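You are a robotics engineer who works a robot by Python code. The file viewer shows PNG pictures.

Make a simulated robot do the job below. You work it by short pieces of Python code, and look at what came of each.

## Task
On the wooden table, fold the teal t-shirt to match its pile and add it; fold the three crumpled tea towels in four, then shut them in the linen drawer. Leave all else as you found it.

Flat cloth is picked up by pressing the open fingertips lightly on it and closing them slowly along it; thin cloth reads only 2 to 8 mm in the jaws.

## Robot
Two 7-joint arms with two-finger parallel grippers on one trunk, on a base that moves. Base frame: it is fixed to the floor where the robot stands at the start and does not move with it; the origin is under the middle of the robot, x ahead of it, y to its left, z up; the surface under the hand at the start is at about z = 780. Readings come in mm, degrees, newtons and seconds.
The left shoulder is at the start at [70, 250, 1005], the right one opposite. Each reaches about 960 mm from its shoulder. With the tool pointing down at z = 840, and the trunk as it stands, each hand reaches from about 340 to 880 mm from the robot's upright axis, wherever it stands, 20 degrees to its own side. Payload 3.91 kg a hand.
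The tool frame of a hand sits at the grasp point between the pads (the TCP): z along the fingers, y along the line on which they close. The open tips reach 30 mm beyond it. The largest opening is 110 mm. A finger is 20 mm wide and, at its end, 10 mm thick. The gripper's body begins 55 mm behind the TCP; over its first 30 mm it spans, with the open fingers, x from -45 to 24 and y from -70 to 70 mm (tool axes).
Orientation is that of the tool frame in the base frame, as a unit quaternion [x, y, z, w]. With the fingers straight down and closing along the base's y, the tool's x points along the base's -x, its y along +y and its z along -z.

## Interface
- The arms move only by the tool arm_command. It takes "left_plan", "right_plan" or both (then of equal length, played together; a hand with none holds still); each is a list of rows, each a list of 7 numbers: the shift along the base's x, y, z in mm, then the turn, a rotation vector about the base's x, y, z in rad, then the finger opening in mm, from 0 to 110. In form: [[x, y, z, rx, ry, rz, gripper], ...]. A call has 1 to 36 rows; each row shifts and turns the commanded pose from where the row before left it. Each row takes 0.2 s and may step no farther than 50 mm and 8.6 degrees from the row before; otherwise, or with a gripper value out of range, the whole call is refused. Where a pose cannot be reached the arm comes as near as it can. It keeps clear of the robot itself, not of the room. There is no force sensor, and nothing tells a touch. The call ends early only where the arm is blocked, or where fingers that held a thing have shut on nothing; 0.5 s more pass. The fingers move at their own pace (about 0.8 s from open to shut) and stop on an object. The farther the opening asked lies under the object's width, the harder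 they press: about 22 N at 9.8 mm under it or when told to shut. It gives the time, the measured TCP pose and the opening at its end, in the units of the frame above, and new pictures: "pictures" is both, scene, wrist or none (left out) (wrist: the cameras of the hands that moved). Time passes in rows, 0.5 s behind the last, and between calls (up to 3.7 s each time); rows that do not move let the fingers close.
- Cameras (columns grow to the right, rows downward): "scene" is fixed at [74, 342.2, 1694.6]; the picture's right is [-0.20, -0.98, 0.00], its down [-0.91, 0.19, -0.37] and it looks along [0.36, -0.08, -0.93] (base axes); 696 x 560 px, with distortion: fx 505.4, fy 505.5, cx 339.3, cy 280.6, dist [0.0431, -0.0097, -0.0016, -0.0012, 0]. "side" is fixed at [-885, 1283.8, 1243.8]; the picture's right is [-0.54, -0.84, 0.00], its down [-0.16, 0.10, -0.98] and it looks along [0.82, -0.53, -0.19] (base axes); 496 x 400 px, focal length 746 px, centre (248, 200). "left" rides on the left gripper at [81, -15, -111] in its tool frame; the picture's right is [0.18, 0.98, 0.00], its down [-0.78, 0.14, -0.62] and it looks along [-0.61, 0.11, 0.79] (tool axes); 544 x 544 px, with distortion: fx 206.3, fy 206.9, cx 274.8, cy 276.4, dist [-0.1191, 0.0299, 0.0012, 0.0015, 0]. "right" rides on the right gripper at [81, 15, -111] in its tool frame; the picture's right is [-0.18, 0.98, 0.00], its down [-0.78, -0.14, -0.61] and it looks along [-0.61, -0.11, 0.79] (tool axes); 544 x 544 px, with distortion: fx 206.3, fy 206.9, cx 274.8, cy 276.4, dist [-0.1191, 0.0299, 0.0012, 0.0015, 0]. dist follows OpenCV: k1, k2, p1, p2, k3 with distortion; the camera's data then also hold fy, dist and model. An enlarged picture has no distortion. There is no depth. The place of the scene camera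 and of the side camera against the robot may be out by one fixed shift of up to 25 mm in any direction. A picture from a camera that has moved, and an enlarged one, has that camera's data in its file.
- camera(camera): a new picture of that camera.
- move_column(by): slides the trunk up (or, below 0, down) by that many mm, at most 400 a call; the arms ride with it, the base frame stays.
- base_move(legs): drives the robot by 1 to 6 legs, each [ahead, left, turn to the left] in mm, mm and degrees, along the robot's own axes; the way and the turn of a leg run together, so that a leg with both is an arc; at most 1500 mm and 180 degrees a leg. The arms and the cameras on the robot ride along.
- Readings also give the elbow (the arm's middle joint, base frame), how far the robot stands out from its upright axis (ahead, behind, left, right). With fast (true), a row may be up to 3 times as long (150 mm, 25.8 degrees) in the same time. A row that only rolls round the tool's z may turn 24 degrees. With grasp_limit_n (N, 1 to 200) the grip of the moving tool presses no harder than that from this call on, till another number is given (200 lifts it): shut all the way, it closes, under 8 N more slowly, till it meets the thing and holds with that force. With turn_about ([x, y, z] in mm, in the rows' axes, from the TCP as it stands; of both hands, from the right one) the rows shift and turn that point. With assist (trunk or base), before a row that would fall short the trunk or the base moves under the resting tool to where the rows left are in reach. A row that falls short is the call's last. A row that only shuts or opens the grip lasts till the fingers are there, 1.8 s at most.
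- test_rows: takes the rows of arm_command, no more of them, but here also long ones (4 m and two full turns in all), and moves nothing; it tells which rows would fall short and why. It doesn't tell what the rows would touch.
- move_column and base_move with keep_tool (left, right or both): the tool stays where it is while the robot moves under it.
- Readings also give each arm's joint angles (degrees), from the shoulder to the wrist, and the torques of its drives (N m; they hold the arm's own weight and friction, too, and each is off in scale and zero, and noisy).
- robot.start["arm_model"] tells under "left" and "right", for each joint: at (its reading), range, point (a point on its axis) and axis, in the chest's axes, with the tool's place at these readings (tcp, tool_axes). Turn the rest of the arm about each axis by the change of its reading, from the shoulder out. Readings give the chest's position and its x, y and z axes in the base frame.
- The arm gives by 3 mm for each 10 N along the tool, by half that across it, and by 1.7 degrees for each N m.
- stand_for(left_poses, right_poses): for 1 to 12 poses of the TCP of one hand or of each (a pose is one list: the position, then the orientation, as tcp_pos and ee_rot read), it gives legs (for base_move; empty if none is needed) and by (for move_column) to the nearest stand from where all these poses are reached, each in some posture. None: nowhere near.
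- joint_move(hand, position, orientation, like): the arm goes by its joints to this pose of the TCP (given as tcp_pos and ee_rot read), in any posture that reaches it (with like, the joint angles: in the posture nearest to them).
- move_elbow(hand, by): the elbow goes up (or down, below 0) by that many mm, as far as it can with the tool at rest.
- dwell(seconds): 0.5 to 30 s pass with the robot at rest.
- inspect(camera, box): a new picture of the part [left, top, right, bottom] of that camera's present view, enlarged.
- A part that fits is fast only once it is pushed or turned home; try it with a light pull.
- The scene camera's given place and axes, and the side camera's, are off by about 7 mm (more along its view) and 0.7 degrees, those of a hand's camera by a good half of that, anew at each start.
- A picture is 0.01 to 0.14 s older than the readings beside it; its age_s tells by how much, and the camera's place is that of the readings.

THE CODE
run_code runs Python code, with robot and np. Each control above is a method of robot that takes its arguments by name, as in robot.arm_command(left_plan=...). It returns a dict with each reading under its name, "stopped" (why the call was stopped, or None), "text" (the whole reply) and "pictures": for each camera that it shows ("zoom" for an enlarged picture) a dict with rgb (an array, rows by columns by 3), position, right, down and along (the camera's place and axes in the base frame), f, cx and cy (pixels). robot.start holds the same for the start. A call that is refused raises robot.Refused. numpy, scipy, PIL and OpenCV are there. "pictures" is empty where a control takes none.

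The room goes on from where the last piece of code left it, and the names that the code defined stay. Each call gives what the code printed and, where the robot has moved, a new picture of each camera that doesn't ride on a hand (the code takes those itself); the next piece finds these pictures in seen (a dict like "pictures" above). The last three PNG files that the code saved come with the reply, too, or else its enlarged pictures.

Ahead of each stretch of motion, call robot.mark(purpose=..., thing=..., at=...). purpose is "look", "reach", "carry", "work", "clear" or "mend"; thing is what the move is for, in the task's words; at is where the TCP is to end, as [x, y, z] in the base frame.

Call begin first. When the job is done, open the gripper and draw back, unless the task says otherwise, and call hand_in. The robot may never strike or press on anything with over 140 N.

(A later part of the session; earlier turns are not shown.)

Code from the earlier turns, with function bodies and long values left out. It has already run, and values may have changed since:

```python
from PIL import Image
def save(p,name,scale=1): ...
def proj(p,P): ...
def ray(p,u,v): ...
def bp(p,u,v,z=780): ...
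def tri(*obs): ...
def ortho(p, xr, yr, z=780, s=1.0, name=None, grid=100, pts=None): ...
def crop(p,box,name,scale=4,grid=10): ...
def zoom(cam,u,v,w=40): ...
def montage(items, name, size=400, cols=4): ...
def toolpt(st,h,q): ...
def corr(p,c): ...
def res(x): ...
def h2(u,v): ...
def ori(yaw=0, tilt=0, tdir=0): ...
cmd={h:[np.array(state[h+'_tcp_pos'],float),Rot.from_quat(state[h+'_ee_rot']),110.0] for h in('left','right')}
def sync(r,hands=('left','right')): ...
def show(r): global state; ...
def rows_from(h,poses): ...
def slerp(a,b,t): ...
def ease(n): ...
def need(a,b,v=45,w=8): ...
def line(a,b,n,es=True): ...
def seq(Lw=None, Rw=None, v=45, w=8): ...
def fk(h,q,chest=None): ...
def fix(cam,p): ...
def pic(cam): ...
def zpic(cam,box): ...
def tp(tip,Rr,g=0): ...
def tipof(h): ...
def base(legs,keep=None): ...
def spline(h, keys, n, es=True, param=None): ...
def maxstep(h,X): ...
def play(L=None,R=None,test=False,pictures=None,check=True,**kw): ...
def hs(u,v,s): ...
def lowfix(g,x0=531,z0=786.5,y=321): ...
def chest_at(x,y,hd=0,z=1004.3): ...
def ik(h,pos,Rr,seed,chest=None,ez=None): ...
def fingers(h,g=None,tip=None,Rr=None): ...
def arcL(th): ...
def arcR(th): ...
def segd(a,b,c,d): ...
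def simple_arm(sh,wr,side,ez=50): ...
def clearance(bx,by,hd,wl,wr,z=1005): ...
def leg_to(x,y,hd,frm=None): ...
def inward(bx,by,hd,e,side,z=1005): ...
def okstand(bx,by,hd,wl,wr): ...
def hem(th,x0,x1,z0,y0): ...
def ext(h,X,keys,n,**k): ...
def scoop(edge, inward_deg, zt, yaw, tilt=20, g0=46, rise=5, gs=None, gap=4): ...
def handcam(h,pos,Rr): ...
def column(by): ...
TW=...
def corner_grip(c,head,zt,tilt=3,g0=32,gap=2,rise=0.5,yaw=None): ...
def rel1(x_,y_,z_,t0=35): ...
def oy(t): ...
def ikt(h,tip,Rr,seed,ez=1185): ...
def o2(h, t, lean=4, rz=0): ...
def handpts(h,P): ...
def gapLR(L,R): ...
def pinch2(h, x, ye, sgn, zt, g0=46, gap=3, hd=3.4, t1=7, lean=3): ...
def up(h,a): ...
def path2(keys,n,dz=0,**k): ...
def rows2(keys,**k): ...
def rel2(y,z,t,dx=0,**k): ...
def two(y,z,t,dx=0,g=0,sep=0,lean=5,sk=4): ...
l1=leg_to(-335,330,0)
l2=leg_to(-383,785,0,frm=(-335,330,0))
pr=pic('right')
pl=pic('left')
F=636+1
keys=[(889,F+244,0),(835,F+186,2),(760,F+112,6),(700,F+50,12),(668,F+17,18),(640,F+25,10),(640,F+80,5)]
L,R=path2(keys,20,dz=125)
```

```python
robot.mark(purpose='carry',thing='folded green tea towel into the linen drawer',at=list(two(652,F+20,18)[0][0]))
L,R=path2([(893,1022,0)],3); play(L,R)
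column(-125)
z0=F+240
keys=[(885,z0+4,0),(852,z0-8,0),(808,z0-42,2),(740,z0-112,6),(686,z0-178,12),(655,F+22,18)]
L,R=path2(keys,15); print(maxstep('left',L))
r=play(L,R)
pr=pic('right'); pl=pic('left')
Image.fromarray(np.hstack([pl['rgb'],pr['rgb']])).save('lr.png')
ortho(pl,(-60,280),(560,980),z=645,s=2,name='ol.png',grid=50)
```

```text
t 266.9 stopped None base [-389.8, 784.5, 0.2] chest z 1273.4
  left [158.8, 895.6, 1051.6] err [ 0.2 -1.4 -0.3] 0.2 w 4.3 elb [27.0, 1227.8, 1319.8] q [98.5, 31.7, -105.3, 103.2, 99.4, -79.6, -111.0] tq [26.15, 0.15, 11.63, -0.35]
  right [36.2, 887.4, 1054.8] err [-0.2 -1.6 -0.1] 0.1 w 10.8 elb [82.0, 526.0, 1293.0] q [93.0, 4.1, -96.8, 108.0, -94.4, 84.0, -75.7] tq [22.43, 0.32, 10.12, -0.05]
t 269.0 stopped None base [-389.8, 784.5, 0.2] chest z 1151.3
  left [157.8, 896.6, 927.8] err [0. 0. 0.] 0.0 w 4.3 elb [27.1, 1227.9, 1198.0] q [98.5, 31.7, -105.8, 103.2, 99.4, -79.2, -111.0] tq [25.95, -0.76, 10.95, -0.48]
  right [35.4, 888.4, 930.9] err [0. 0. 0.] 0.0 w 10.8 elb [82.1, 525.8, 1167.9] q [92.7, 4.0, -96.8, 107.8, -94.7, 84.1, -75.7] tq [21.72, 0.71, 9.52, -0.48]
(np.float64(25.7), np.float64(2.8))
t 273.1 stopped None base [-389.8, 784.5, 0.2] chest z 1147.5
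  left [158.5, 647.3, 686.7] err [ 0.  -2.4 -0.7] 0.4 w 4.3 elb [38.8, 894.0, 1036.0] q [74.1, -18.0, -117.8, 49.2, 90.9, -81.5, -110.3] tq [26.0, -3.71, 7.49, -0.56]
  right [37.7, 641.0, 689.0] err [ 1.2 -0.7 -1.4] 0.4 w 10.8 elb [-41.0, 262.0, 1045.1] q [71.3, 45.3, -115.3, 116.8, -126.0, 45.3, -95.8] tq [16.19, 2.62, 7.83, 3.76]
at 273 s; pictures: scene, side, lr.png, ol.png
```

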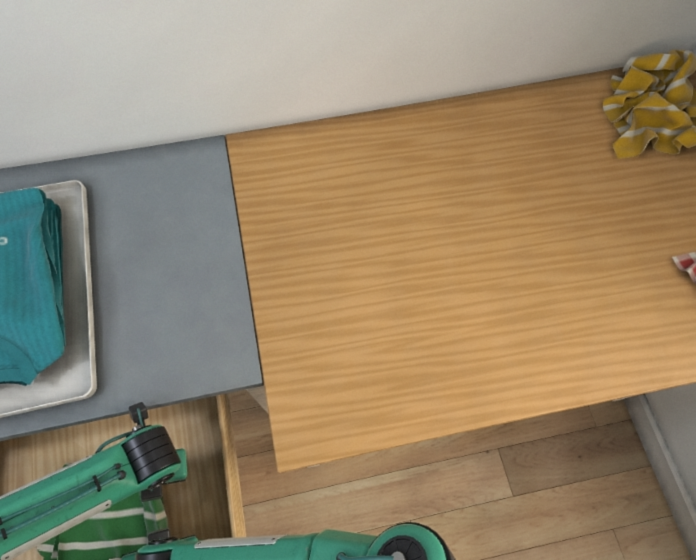

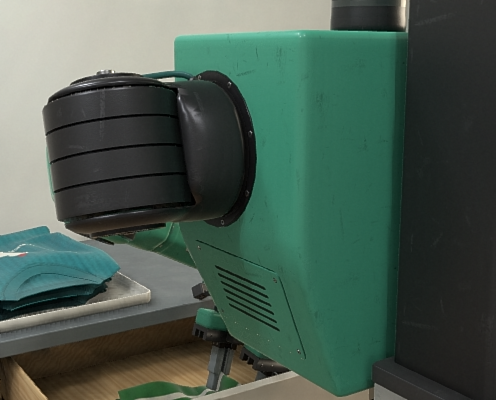

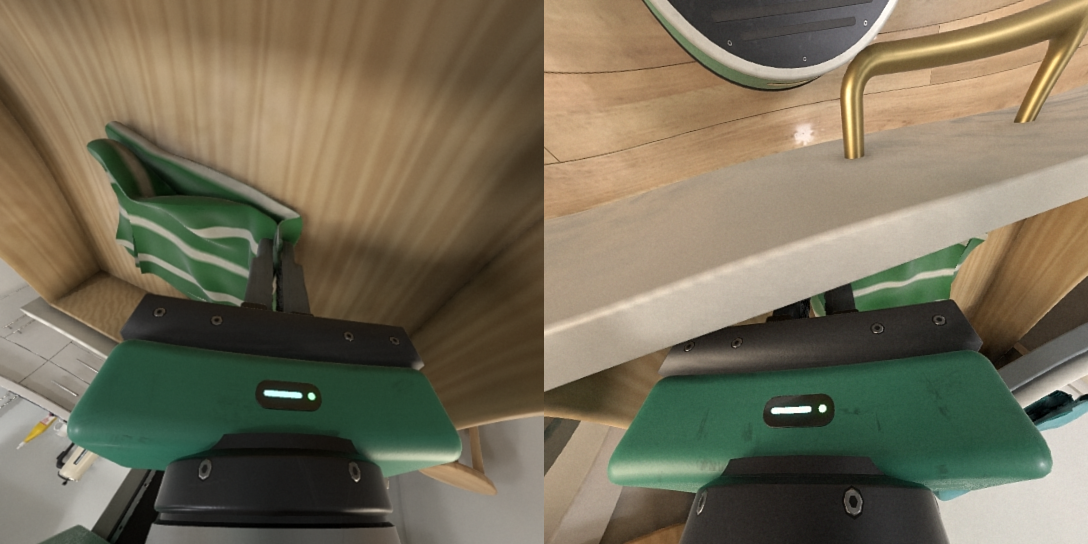

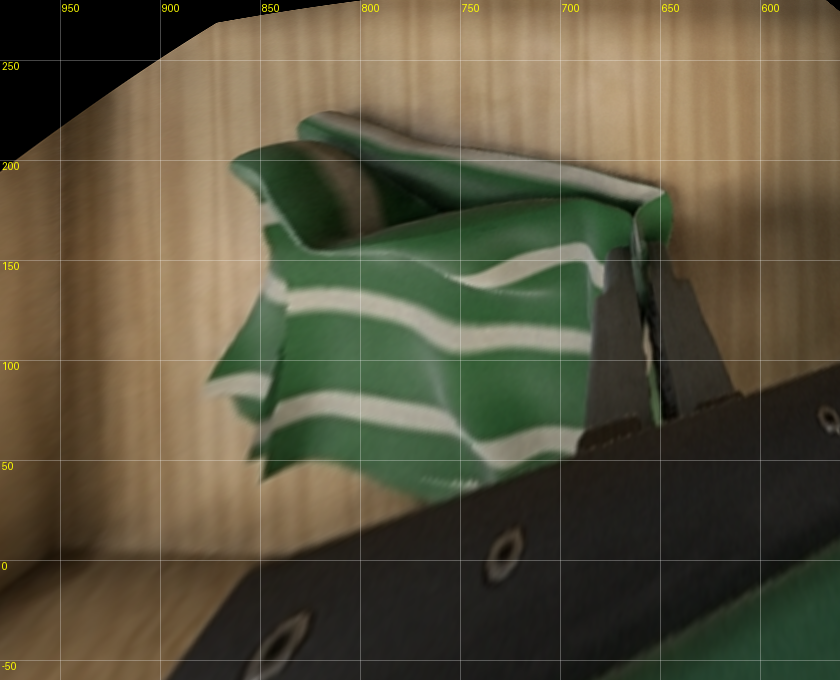

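```python
save(zpic('left',[70,100,310,340]),'zl.png',1.5); save(zpic('side',[100,330,260,400]),'z.png',1.5); save(zpic('right',[280,200,480,400]),'zr.png')
```

```text
at 273 s; pictures: zl.png, z.png, zr.png
```

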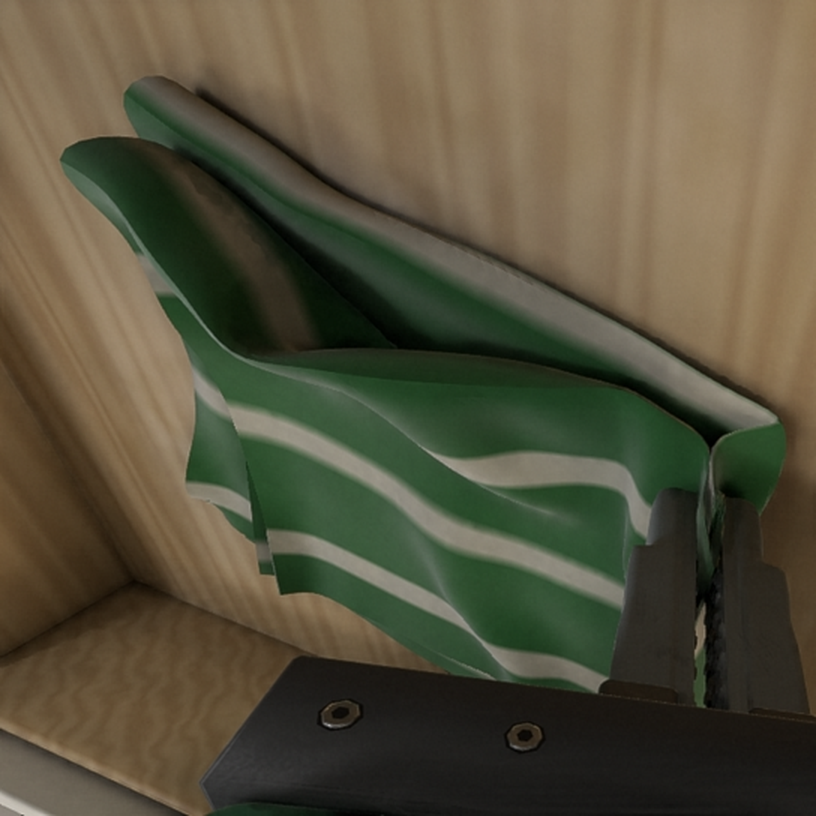

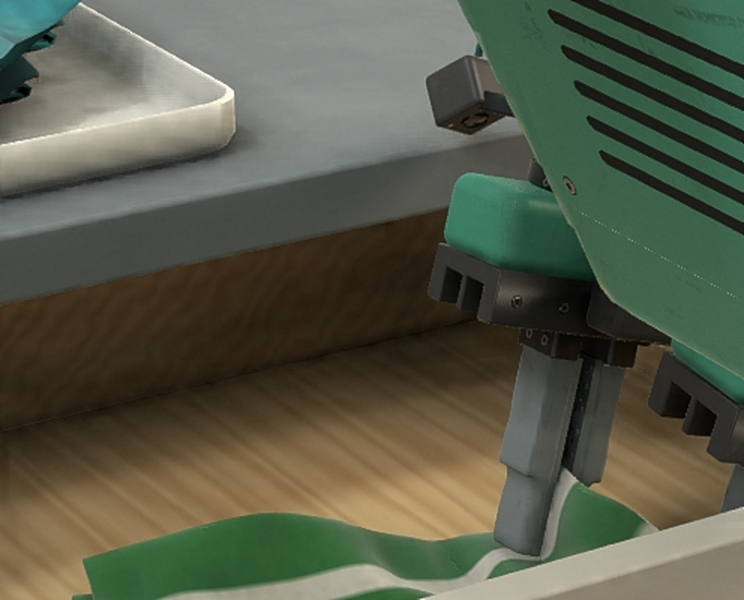

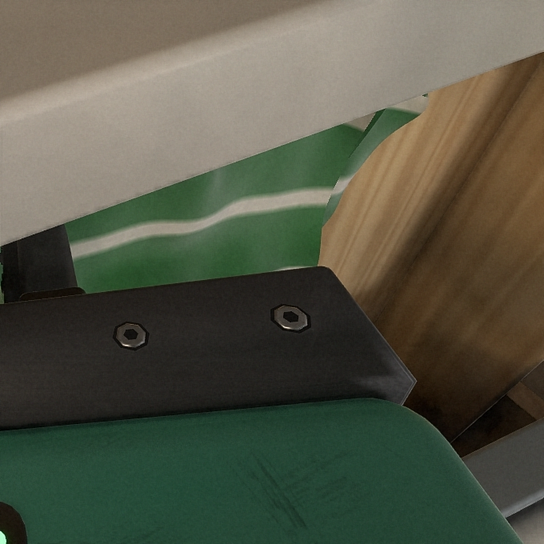

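```python
def cat2(*segs):
    sv={h:cmd[h] for h in cmd}; L=[];R=[]
    try:
        for keys,n in segs:
            l,r_=path2(keys,n); L+=l; R+=r_; cmd['left']=list(l[-1]); cmd['right']=list(r_[-1])
    finally: cmd.update(sv)
    return L,R
LA,RA=cat2(([(740,770,10,3),(860,920,3,8),(940,990,0,10),(1000,975,0,10),(1003,885,0,10)],18))
print(maxstep('left',LA))
LB,RB=cat2(([(740,770,10,3),(860,920,3,8),(940,990,0,10),(1000,975,0,10),(1003,885,0,10)],18),([(930,865,4,10),(840,825,10,8),(790,745,16,4),(765,685,20,2),(700,F+22,20,0)],18))
play(LB,RB,test=True)
```

```text
(np.float64(40.3), np.float64(2.0))
every row is in reach
at 273 s; pictures: scene, side
```

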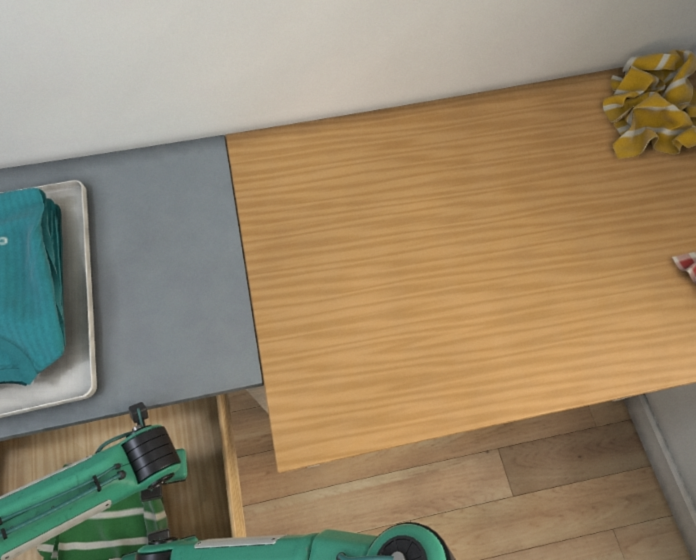

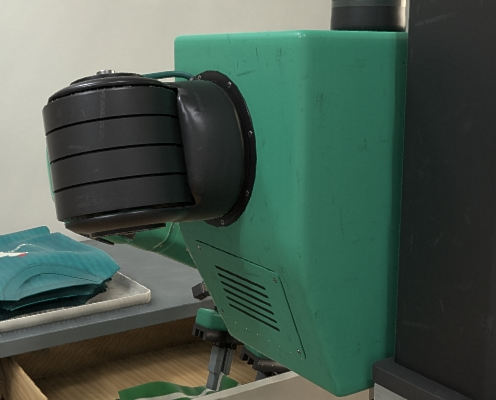

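```python
robot.mark(purpose='mend',thing='green tea towel: lay it again so the tucked corner comes out',at=list(LB[-1][0]))
r=play(LA,RA)
pr=pic('right'); pl=pic('left')
Image.fromarray(np.hstack([pl['rgb'],pr['rgb']])).save('lr.png')
```

```text
t 277.9 stopped None base [-389.8, 784.5, 0.2] chest z 1144.8
  left [169.5, 1005.4, 913.1] err [ 0.9 -1.6 -1.8] 0.4 w 4.3 elb [-25.0, 1303.1, 1175.9] q [97.0, 45.0, -105.2, 104.7, 96.0, -81.3, -122.0] tq [24.21, -1.38, 11.04, -0.56]
  right [47.7, 998.8, 916.9] err [ 1.3 -0.2 -1. ] 0.4 w 10.8 elb [69.2, 632.0, 1165.9] q [93.5, -11.3, -98.5, 88.7, -91.3, 81.5, -79.6] tq [22.23, 1.57, 10.49, -0.91]
at 278 s; pictures: scene, side, lr.png
```

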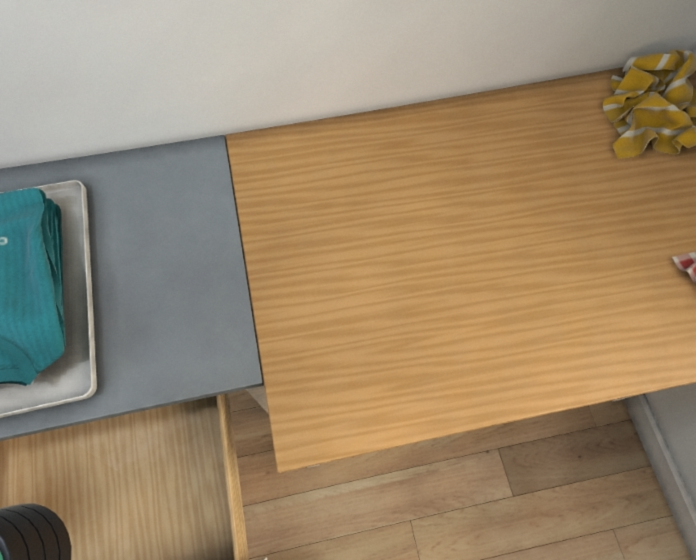

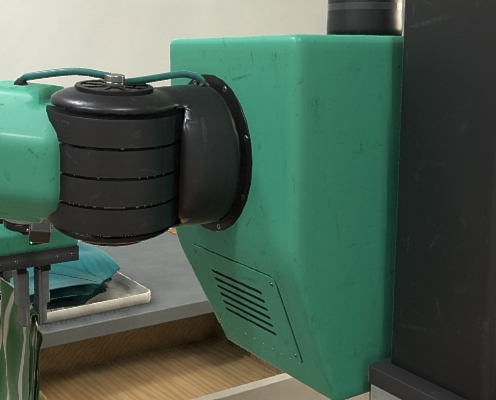

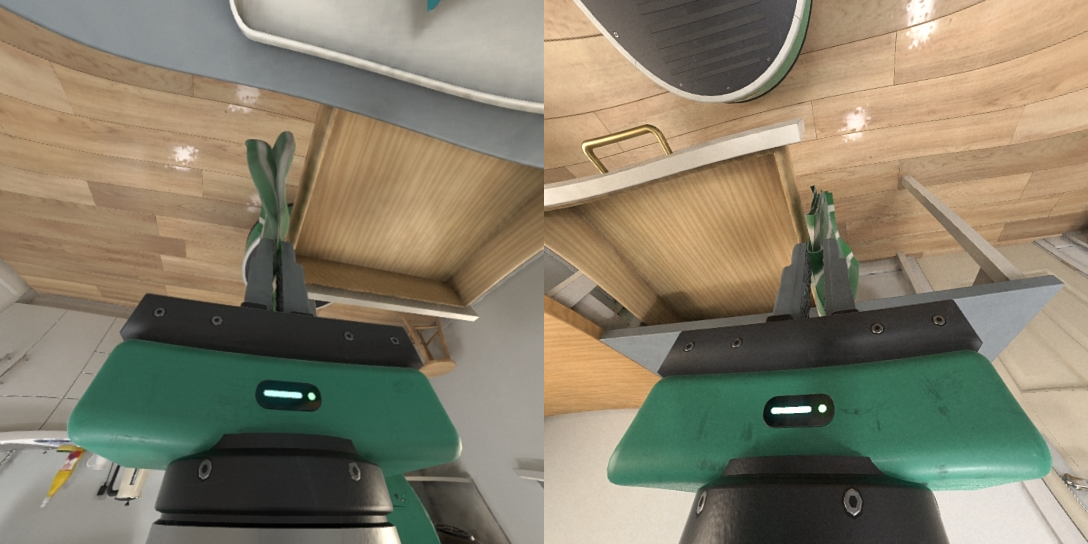

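```python
L,R=path2([(930,865,4,10),(840,825,10,8),(790,745,16,4),(762,683,20,2),(692,F+21,20,0)],18); print(maxstep('left',L))
r=play(L,R)
pl=pic('left'); ortho(pl,(-60,280),(560,980),z=645,s=2,name='ol.png',grid=50)
save(zpic('left',[70,100,310,340]),'zl.png',1.5)
```

```text
(np.float64(27.0), np.float64(1.5))
t 284.0 stopped None base [-389.8, 784.5, 0.2] chest z 1148.1
  left [158.7, 684.1, 684.9] err [ 0.2 -1.6 -1.2] 0.5 w 4.3 elb [49.1, 928.0, 1032.0] q [73.8, -12.8, -115.5, 55.5, 86.5, -83.8, -108.5] tq [26.88, -3.52, 8.44, -0.47]
  right [37.9, 677.1, 688.7] err [ 1.4 -0.6 -0.4] 0.2 w 10.8 elb [-15.1, 290.8, 1048.1] q [73.4, 39.9, -118.2, 115.5, -126.9, 42.4, -90.7] tq [18.71, 1.94, 8.2, 3.11]
at 284 s; pictures: scene, side, ol.png, zl.png
```

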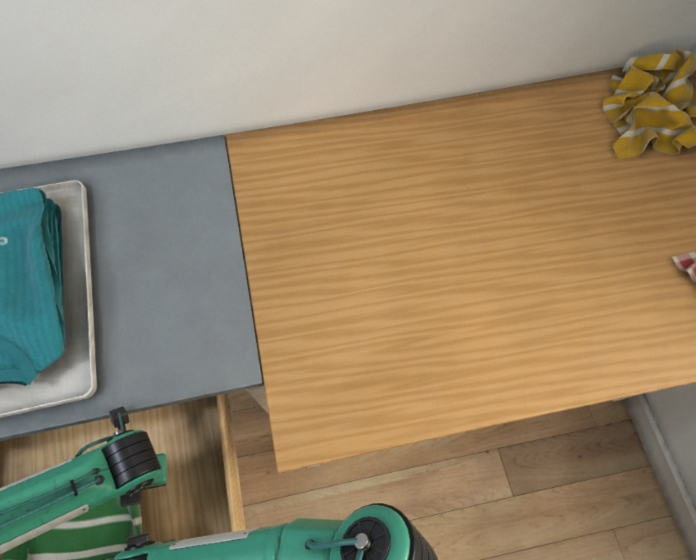

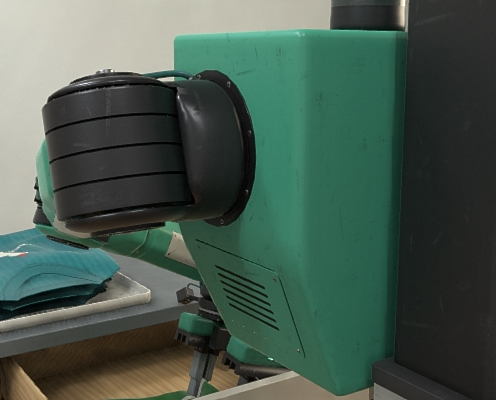

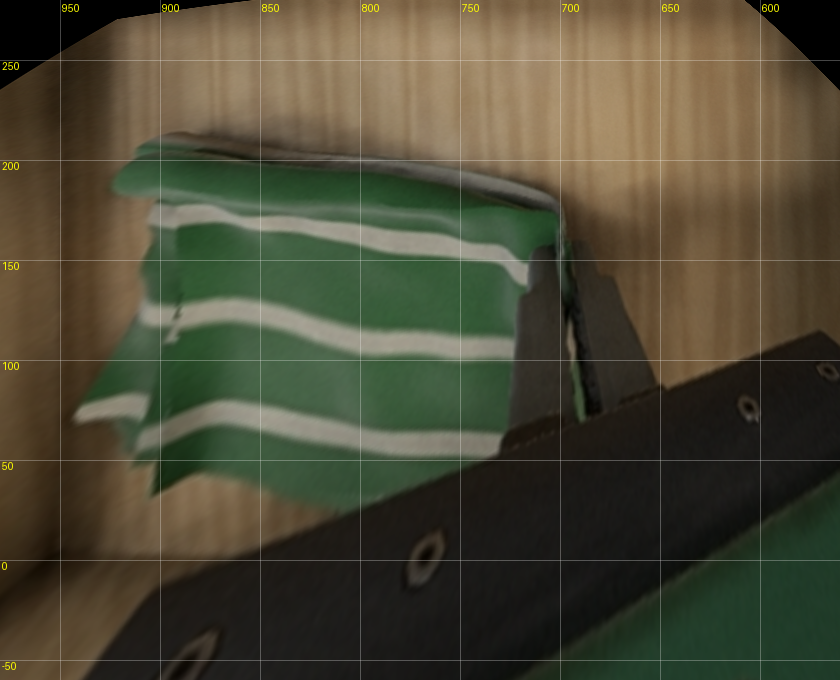

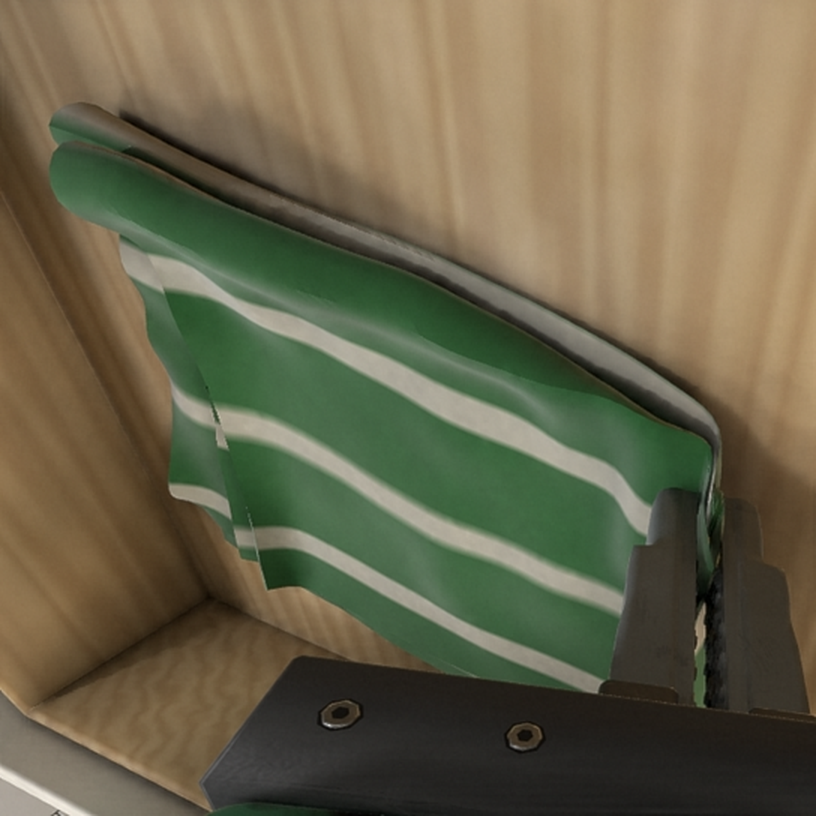

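```python
L,R=rows2([(689,F+16,22,0,0),(688,F+17,22,0,20),(683,F+19,19,0,32),(668,F+22,13,0,34),(658,F+32,8,0,34)])
sv=dict(cmd); cmd['left']=list(L[-1]); cmd['right']=list(R[-1])
a=two(660,F+110,3,0,34,sep=6); b=two(690,880,0,0,34,sep=30,lean=2)
L+=spline('left',[a[0],b[0]],7); R+=spline('right',[a[1],b[1]],7); cmd.update(sv); print(maxstep('left',L))
robot.mark(purpose='clear',thing='green tea towel in the drawer',at=list(L[-1][0]))
r=play(L,R)
pl=pic('left'); pr=pic('right')
ortho(pl,(-60,280),(520,980),z=648,s=2,name='ol.png',grid=50); ortho(pr,(-60,280),(520,980),z=648,s=2,name='or.png',grid=50)
```

```text
(np.float64(36.3), np.float64(6.0))
t 286.8 stopped None base [-389.8, 784.5, 0.2] chest z 1150.5
  left [172.8, 692.2, 908.7] err [ 0.8 -1.8 -1.3] 0.1 w 34.3 elb [81.0, 1046.9, 1157.0] q [91.3, 4.7, -99.0, 83.4, 93.9, -81.6, -102.1] tq [28.79, -0.27, 11.72, -0.63]
  right [23.6, 685.7, 912.8] err [ 0.6 -0.3 -0.2] 0.3 w 33.8 elb [21.9, 327.8, 1199.9] q [99.3, 33.8, -108.2, 129.3, -94.4, 75.0, -84.5] tq [19.12, -0.35, 8.94, 0.48]
at 287 s; pictures: scene, side, ol.png, or.png
```

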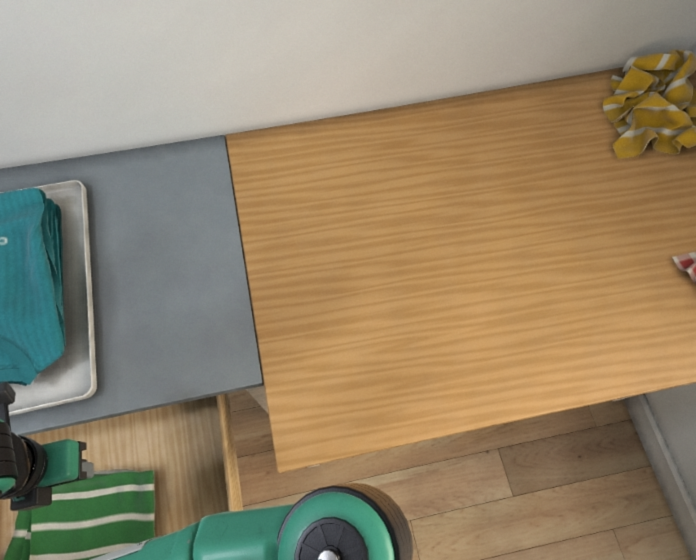

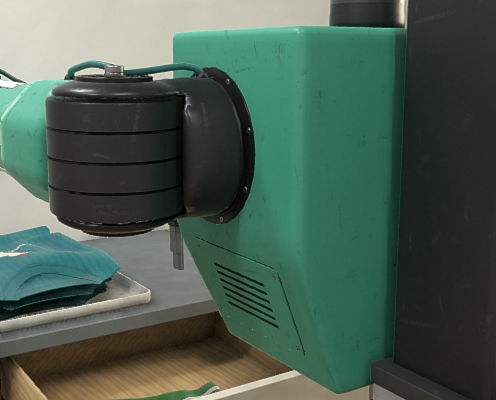

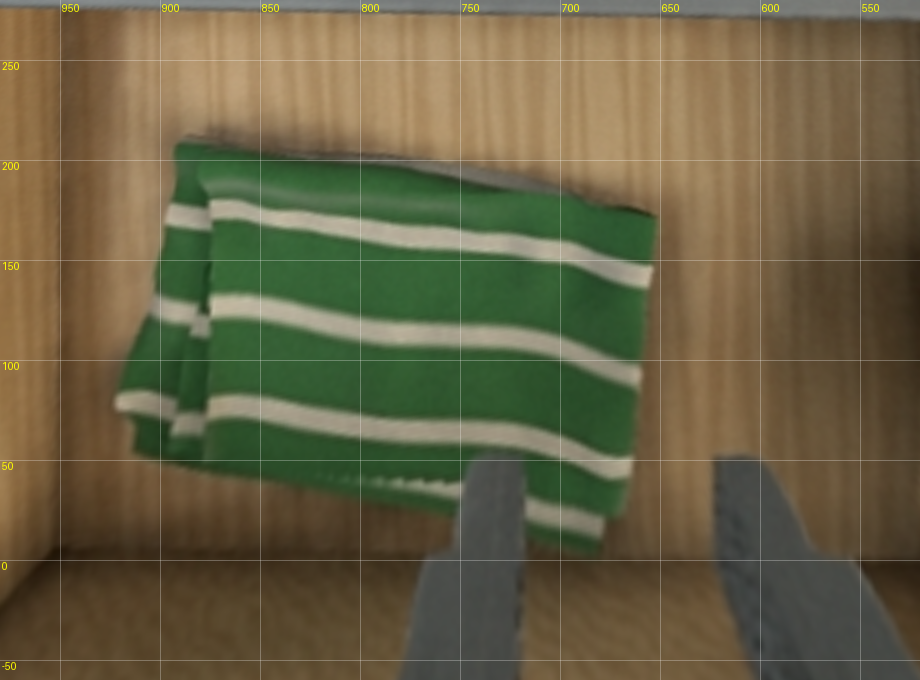

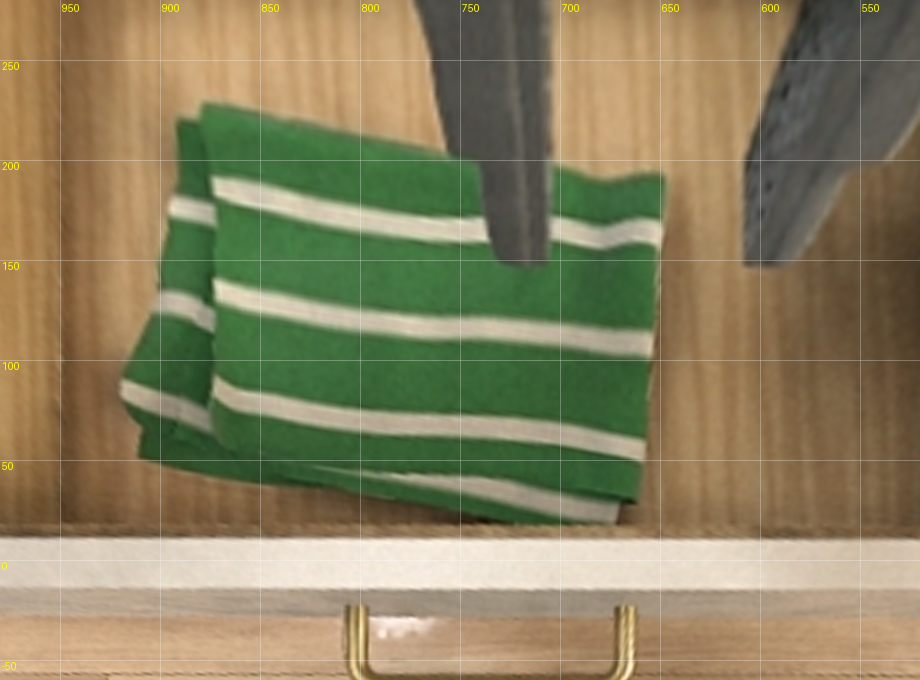

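```python
ortho(TW['rz1'],(60,400),(-680,-350),z=785,s=2.6,name='a.png',grid=50)
save(TW['rz1'],'b.png',1.5)
save(zpic('scene',[580,30,696,180]),'c.png',1.3)
```

```text
at 287 s; pictures: a.png, b.png, c.png
```

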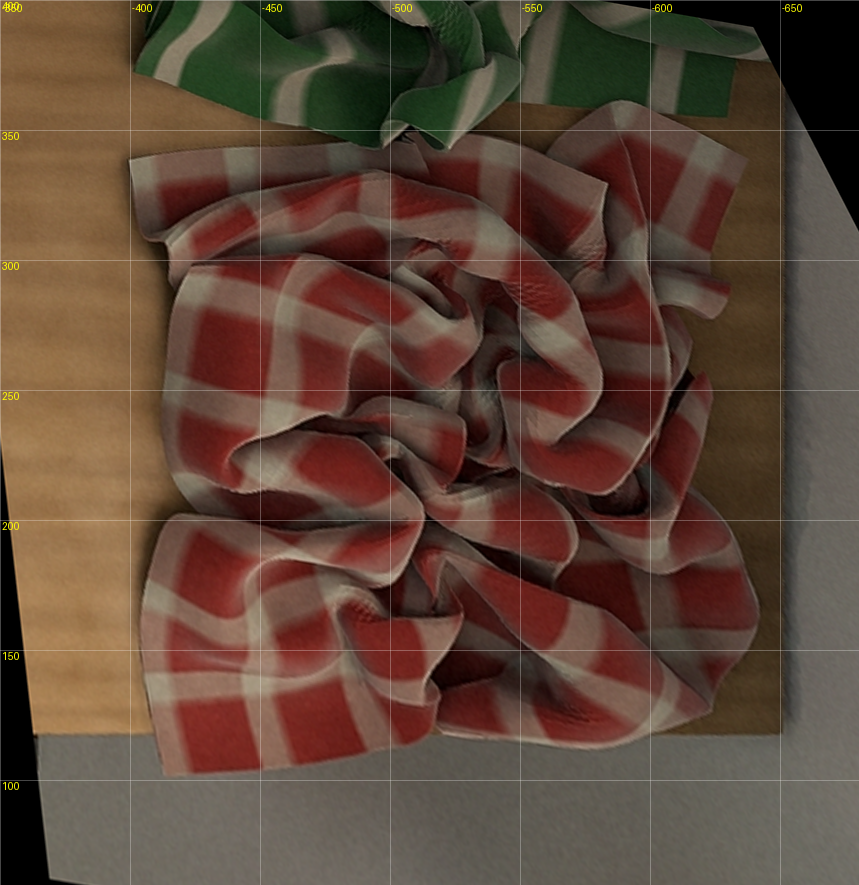

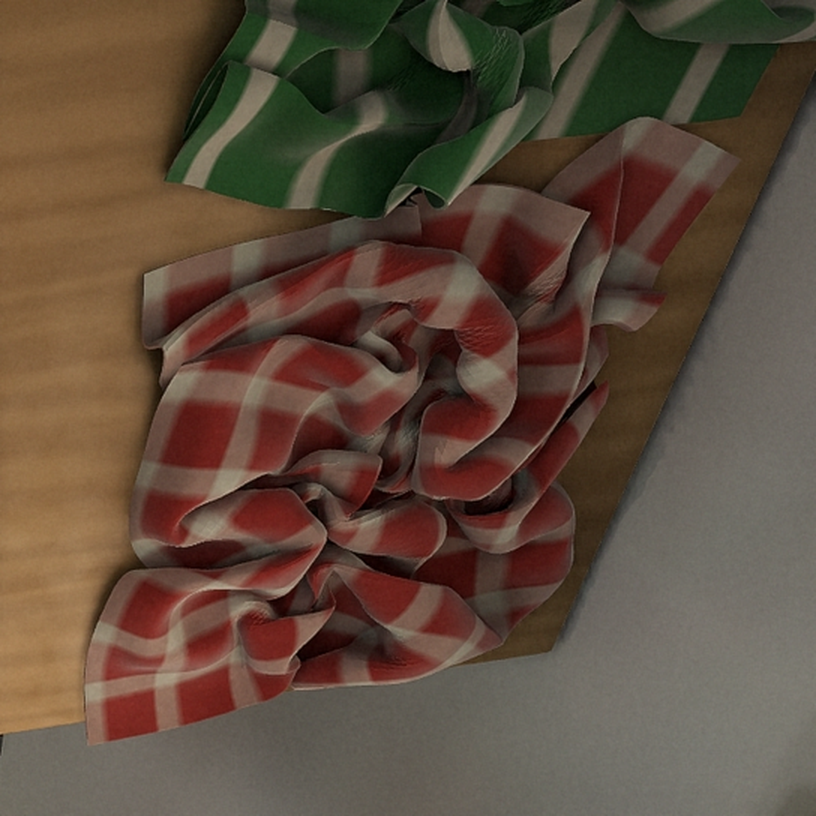

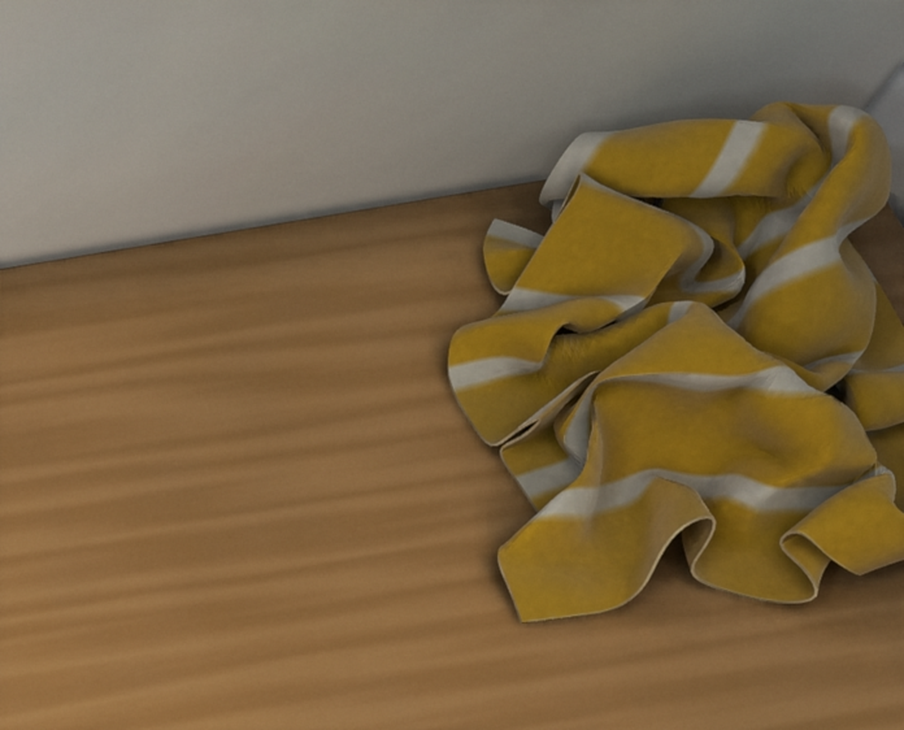

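```python
print(okstand(-140,100,-40,[326,-405,1000],[130,-420,1000]))
l1=leg_to(-335,330,-5); l2=leg_to(-140,100,-40,frm=(-335,330,-5))
robot.mark(purpose='reach',thing='red checked tea towel',at=[230,-335,910])
r=base([l1,l2])
pl=pic('left'); pr=pic('right')
ortho(pl,(60,400),(-680,-350),z=783,s=2.4,name='ol.png',grid=50); ortho(pr,(60,400),(-680,-350),z=783,s=2.4,name='or.png',grid=50)
Image.fromarray(np.hstack([pl['rgb'],pr['rgb']])).save('lr.png')
```

```text
(197, 5, -46, array([-223., -535., 1055.]))
t 291.4 stopped None base [-138.8, 104.3, -40.3] chest z 1150.7
  left [229.2, -327.2, 910.0] err [0. 0. 0.] 0.0 w 34.3 elb [391.1, 1.0, 1156.8] q [91.3, 4.7, -99.0, 83.6, 94.0, -81.6, -102.0] tq [27.75, -0.32, 11.34, -0.19]
  right [111.5, -235.1, 913.1] err [0. 0. 0.] 0.0 w 33.8 elb [-122.1, -507.0, 1201.1] q [99.4, 33.6, -108.2, 129.3, -94.4, 75.2, -84.4] tq [19.18, 0.61, 7.59, -0.36]
at 291 s; pictures: scene, side, ol.png, or.png, lr.png
```

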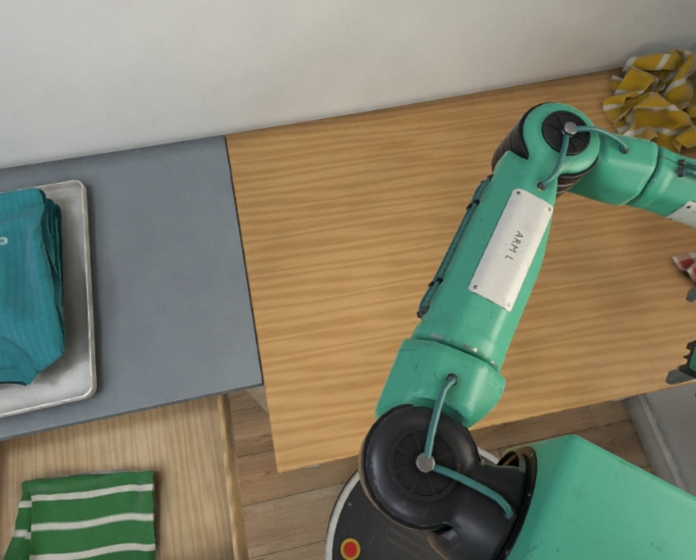

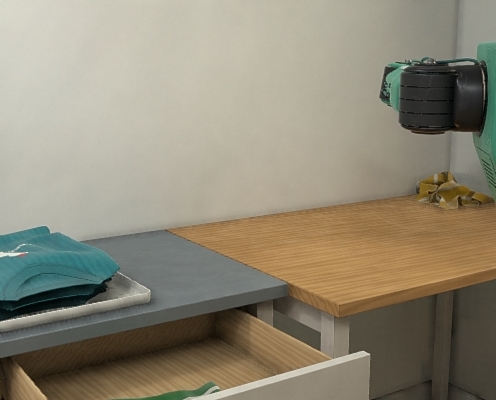

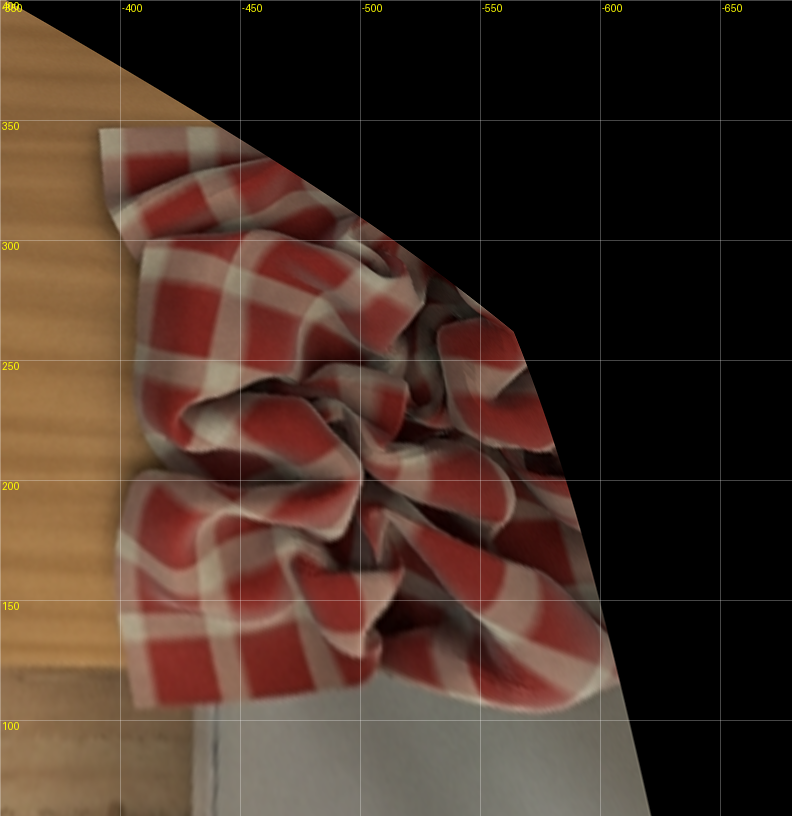

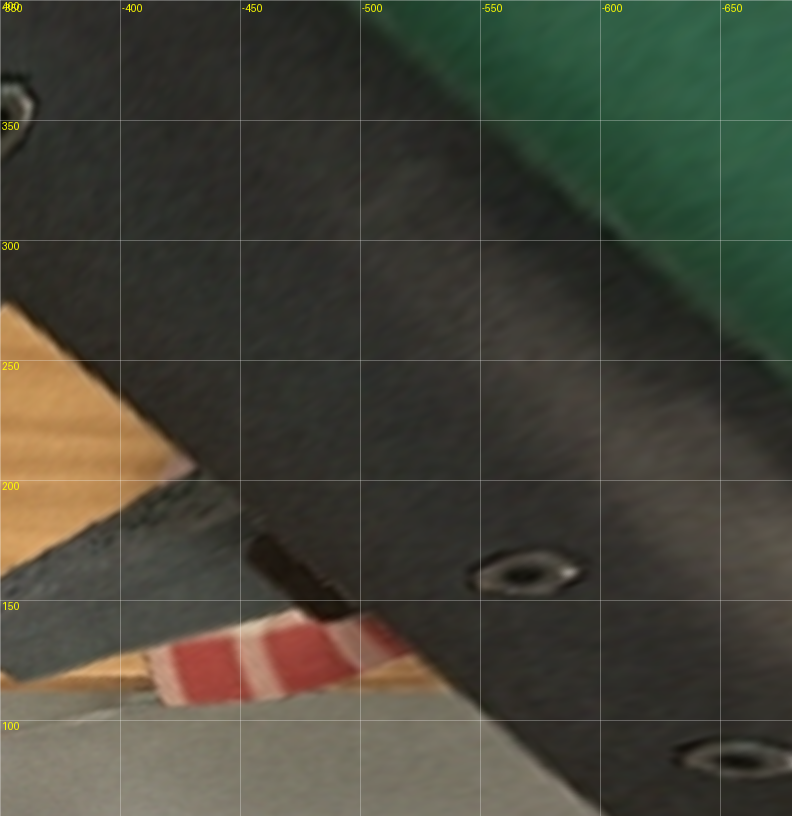

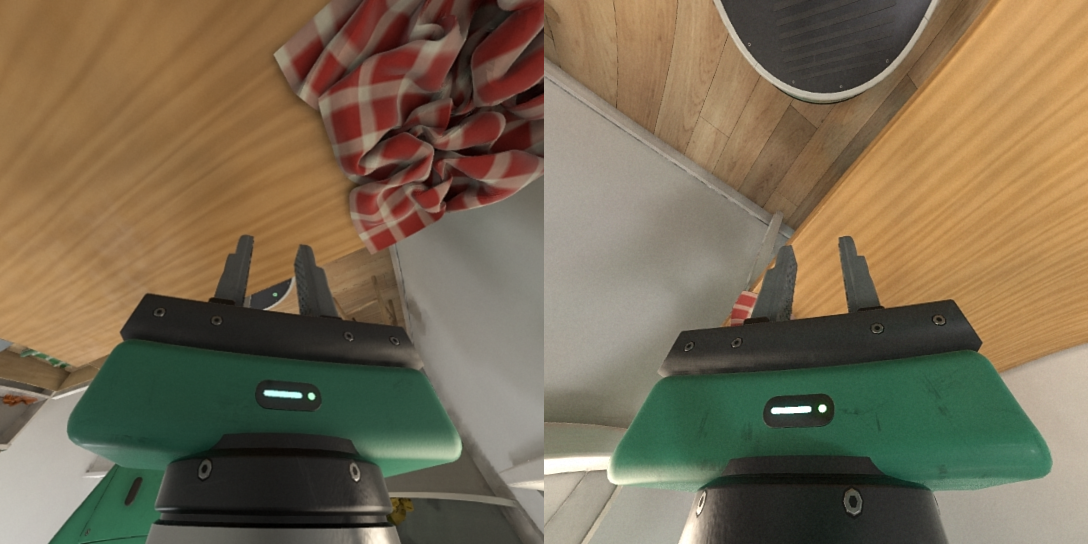

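```python
aL,cL=corner_grip((330,-396),270,776.5); aR,cR=corner_grip((134,-407),270,780)
L=spline('left',[tp([320,-370,885],ori(-190),32),aL(32,50)],21)
R=spline('right',[tp([105,-300,890],ori(-105),32),tp([122,-385,865],ori(-160),32),aR(32,50)],21)
print(gapLR(L,R),maxstep('right',R))
assert min(gapLR(L,R))>45
robot.mark(purpose='reach',thing='red checked tea towel (two corners)',at=list(aL(32)[0]))
r=play(L,R)
pl=pic('left'); pr=pic('right')
ortho(pl,(270,390),(-470,-360),z=782,s=5,name='ol.png',grid=20,pts=fingers('left')); ortho(pr,(80,200),(-480,-370),z=782,s=5,name='or.png',grid=20,pts=fingers('right'))
Image.fromarray(np.hstack([zpic('left',[150,130,400,380])['rgb'],zpic('right',[150,130,400,380])['rgb']])).save('lr.png')
```

```text
[62, 63, 62, 55, 54, 58, 67, 73, 77, 85, 88, 89, 93, 97, 89, 82, 72, 66, 64, 63, 64] (np.float64(18.8), np.float64(7.0))
t 296.1 stopped None base [-138.9, 104.5, -40.3] chest z 1152.3
  left [330.1, -409.1, 856.4] err [ 0.1 -0.7 -0.9] 0.2 w 31.4 elb [358.9, -33.1, 1119.1] q [85.6, -2.0, -100.3, 55.5, 91.4, -76.1, -81.7] tq [30.71, -1.14, 9.24, -0.82]
  right [134.5, -420.9, 860.0] err [ 0.5 -1.5 -0.8] 0.3 w 33.8 elb [-200.9, -527.0, 1166.1] q [93.9, 45.6, -110.5, 109.2, -96.5, 73.4, 24.0] tq [21.0, 0.74, 10.17, -0.28]
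at 296 s; pictures: scene, side, ol.png, or.png, lr.png
```

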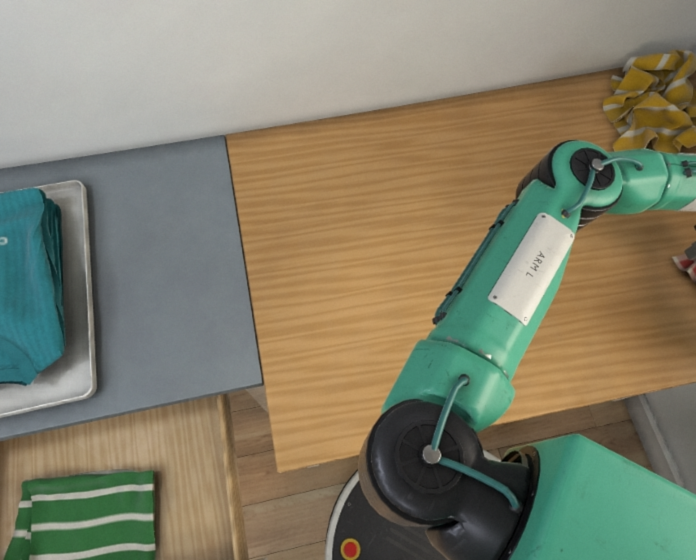

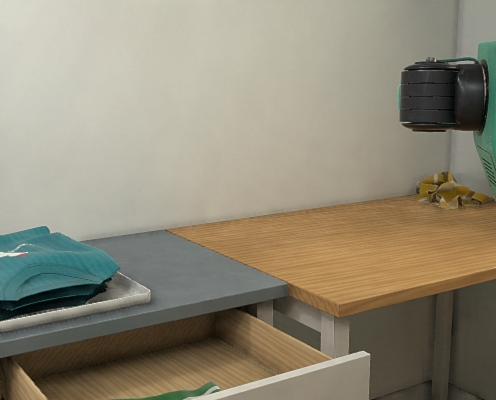

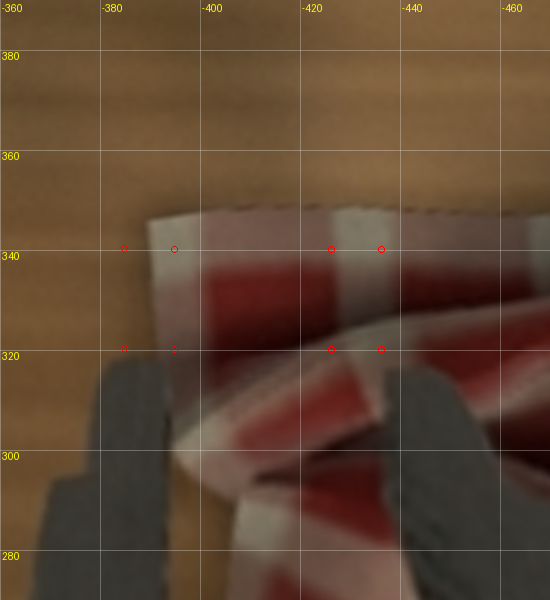

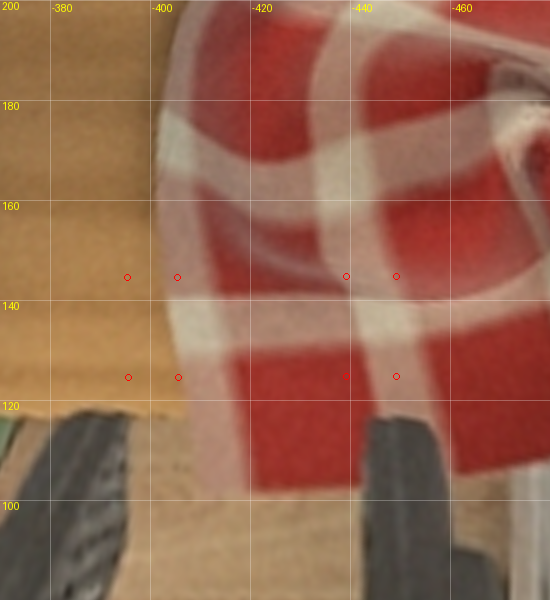

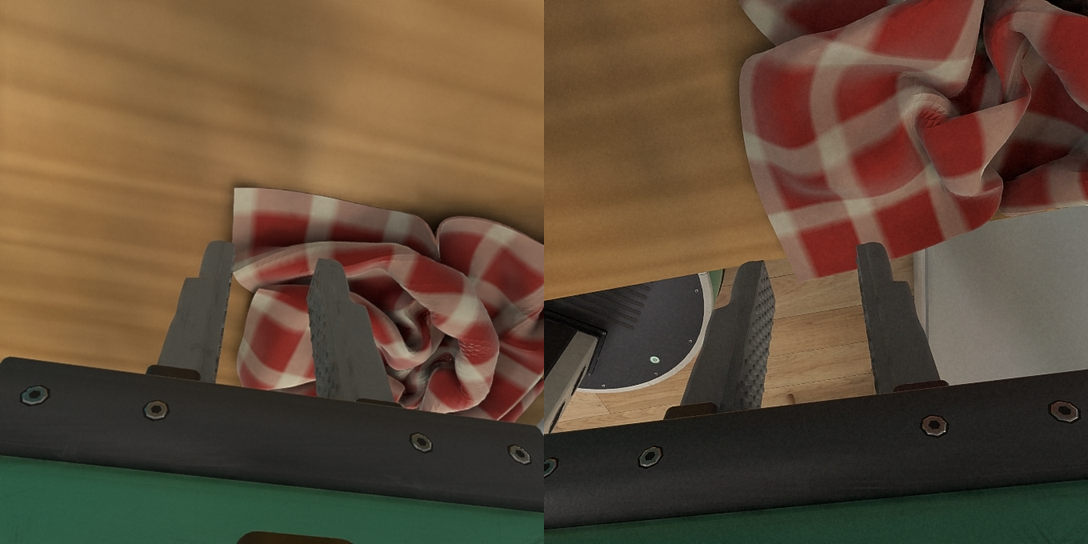

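```python
aL,cL=corner_grip((340,-390.5),272,776.3,tilt=2.4,g0=34); aR,cR=corner_grip((129.5,-405),270,779.8,tilt=2.4,g0=34)
L=line(cmd['left'],aL(34,7),4)+[aL(34,2),aL(34)]; R=line(cmd['right'],aR(34,7),4)+[aR(34,2),aR(34)]
r=play(L+cL,R+cR)
Image.fromarray(np.hstack([zpic('left',[180,150,380,350])['rgb'],zpic('right',[180,150,380,350])['rgb']])).save('lr.png')
```

```text
t 298.7 stopped None base [-138.8, 104.5, -40.3] chest z 1149.3
  left [341.4, -415.3, 809.8] err [0.5 0.1 2.9] 0.1 w 3.4 elb [341.1, -44.8, 1089.1] q [81.8, -5.0, -101.8, 47.4, 91.1, -73.8, -84.5] tq [26.66, -1.72, 5.5, -0.41]
  right [131.0, -430.5, 813.9] err [ 1.5 -0.6  3.5] 0.6 w 2.4 elb [-198.9, -526.9, 1145.0] q [90.6, 45.4, -112.9, 106.1, -98.6, 68.6, 22.0] tq [17.93, 0.42, 5.73, -0.31]
at 299 s; pictures: scene, side, lr.png
```

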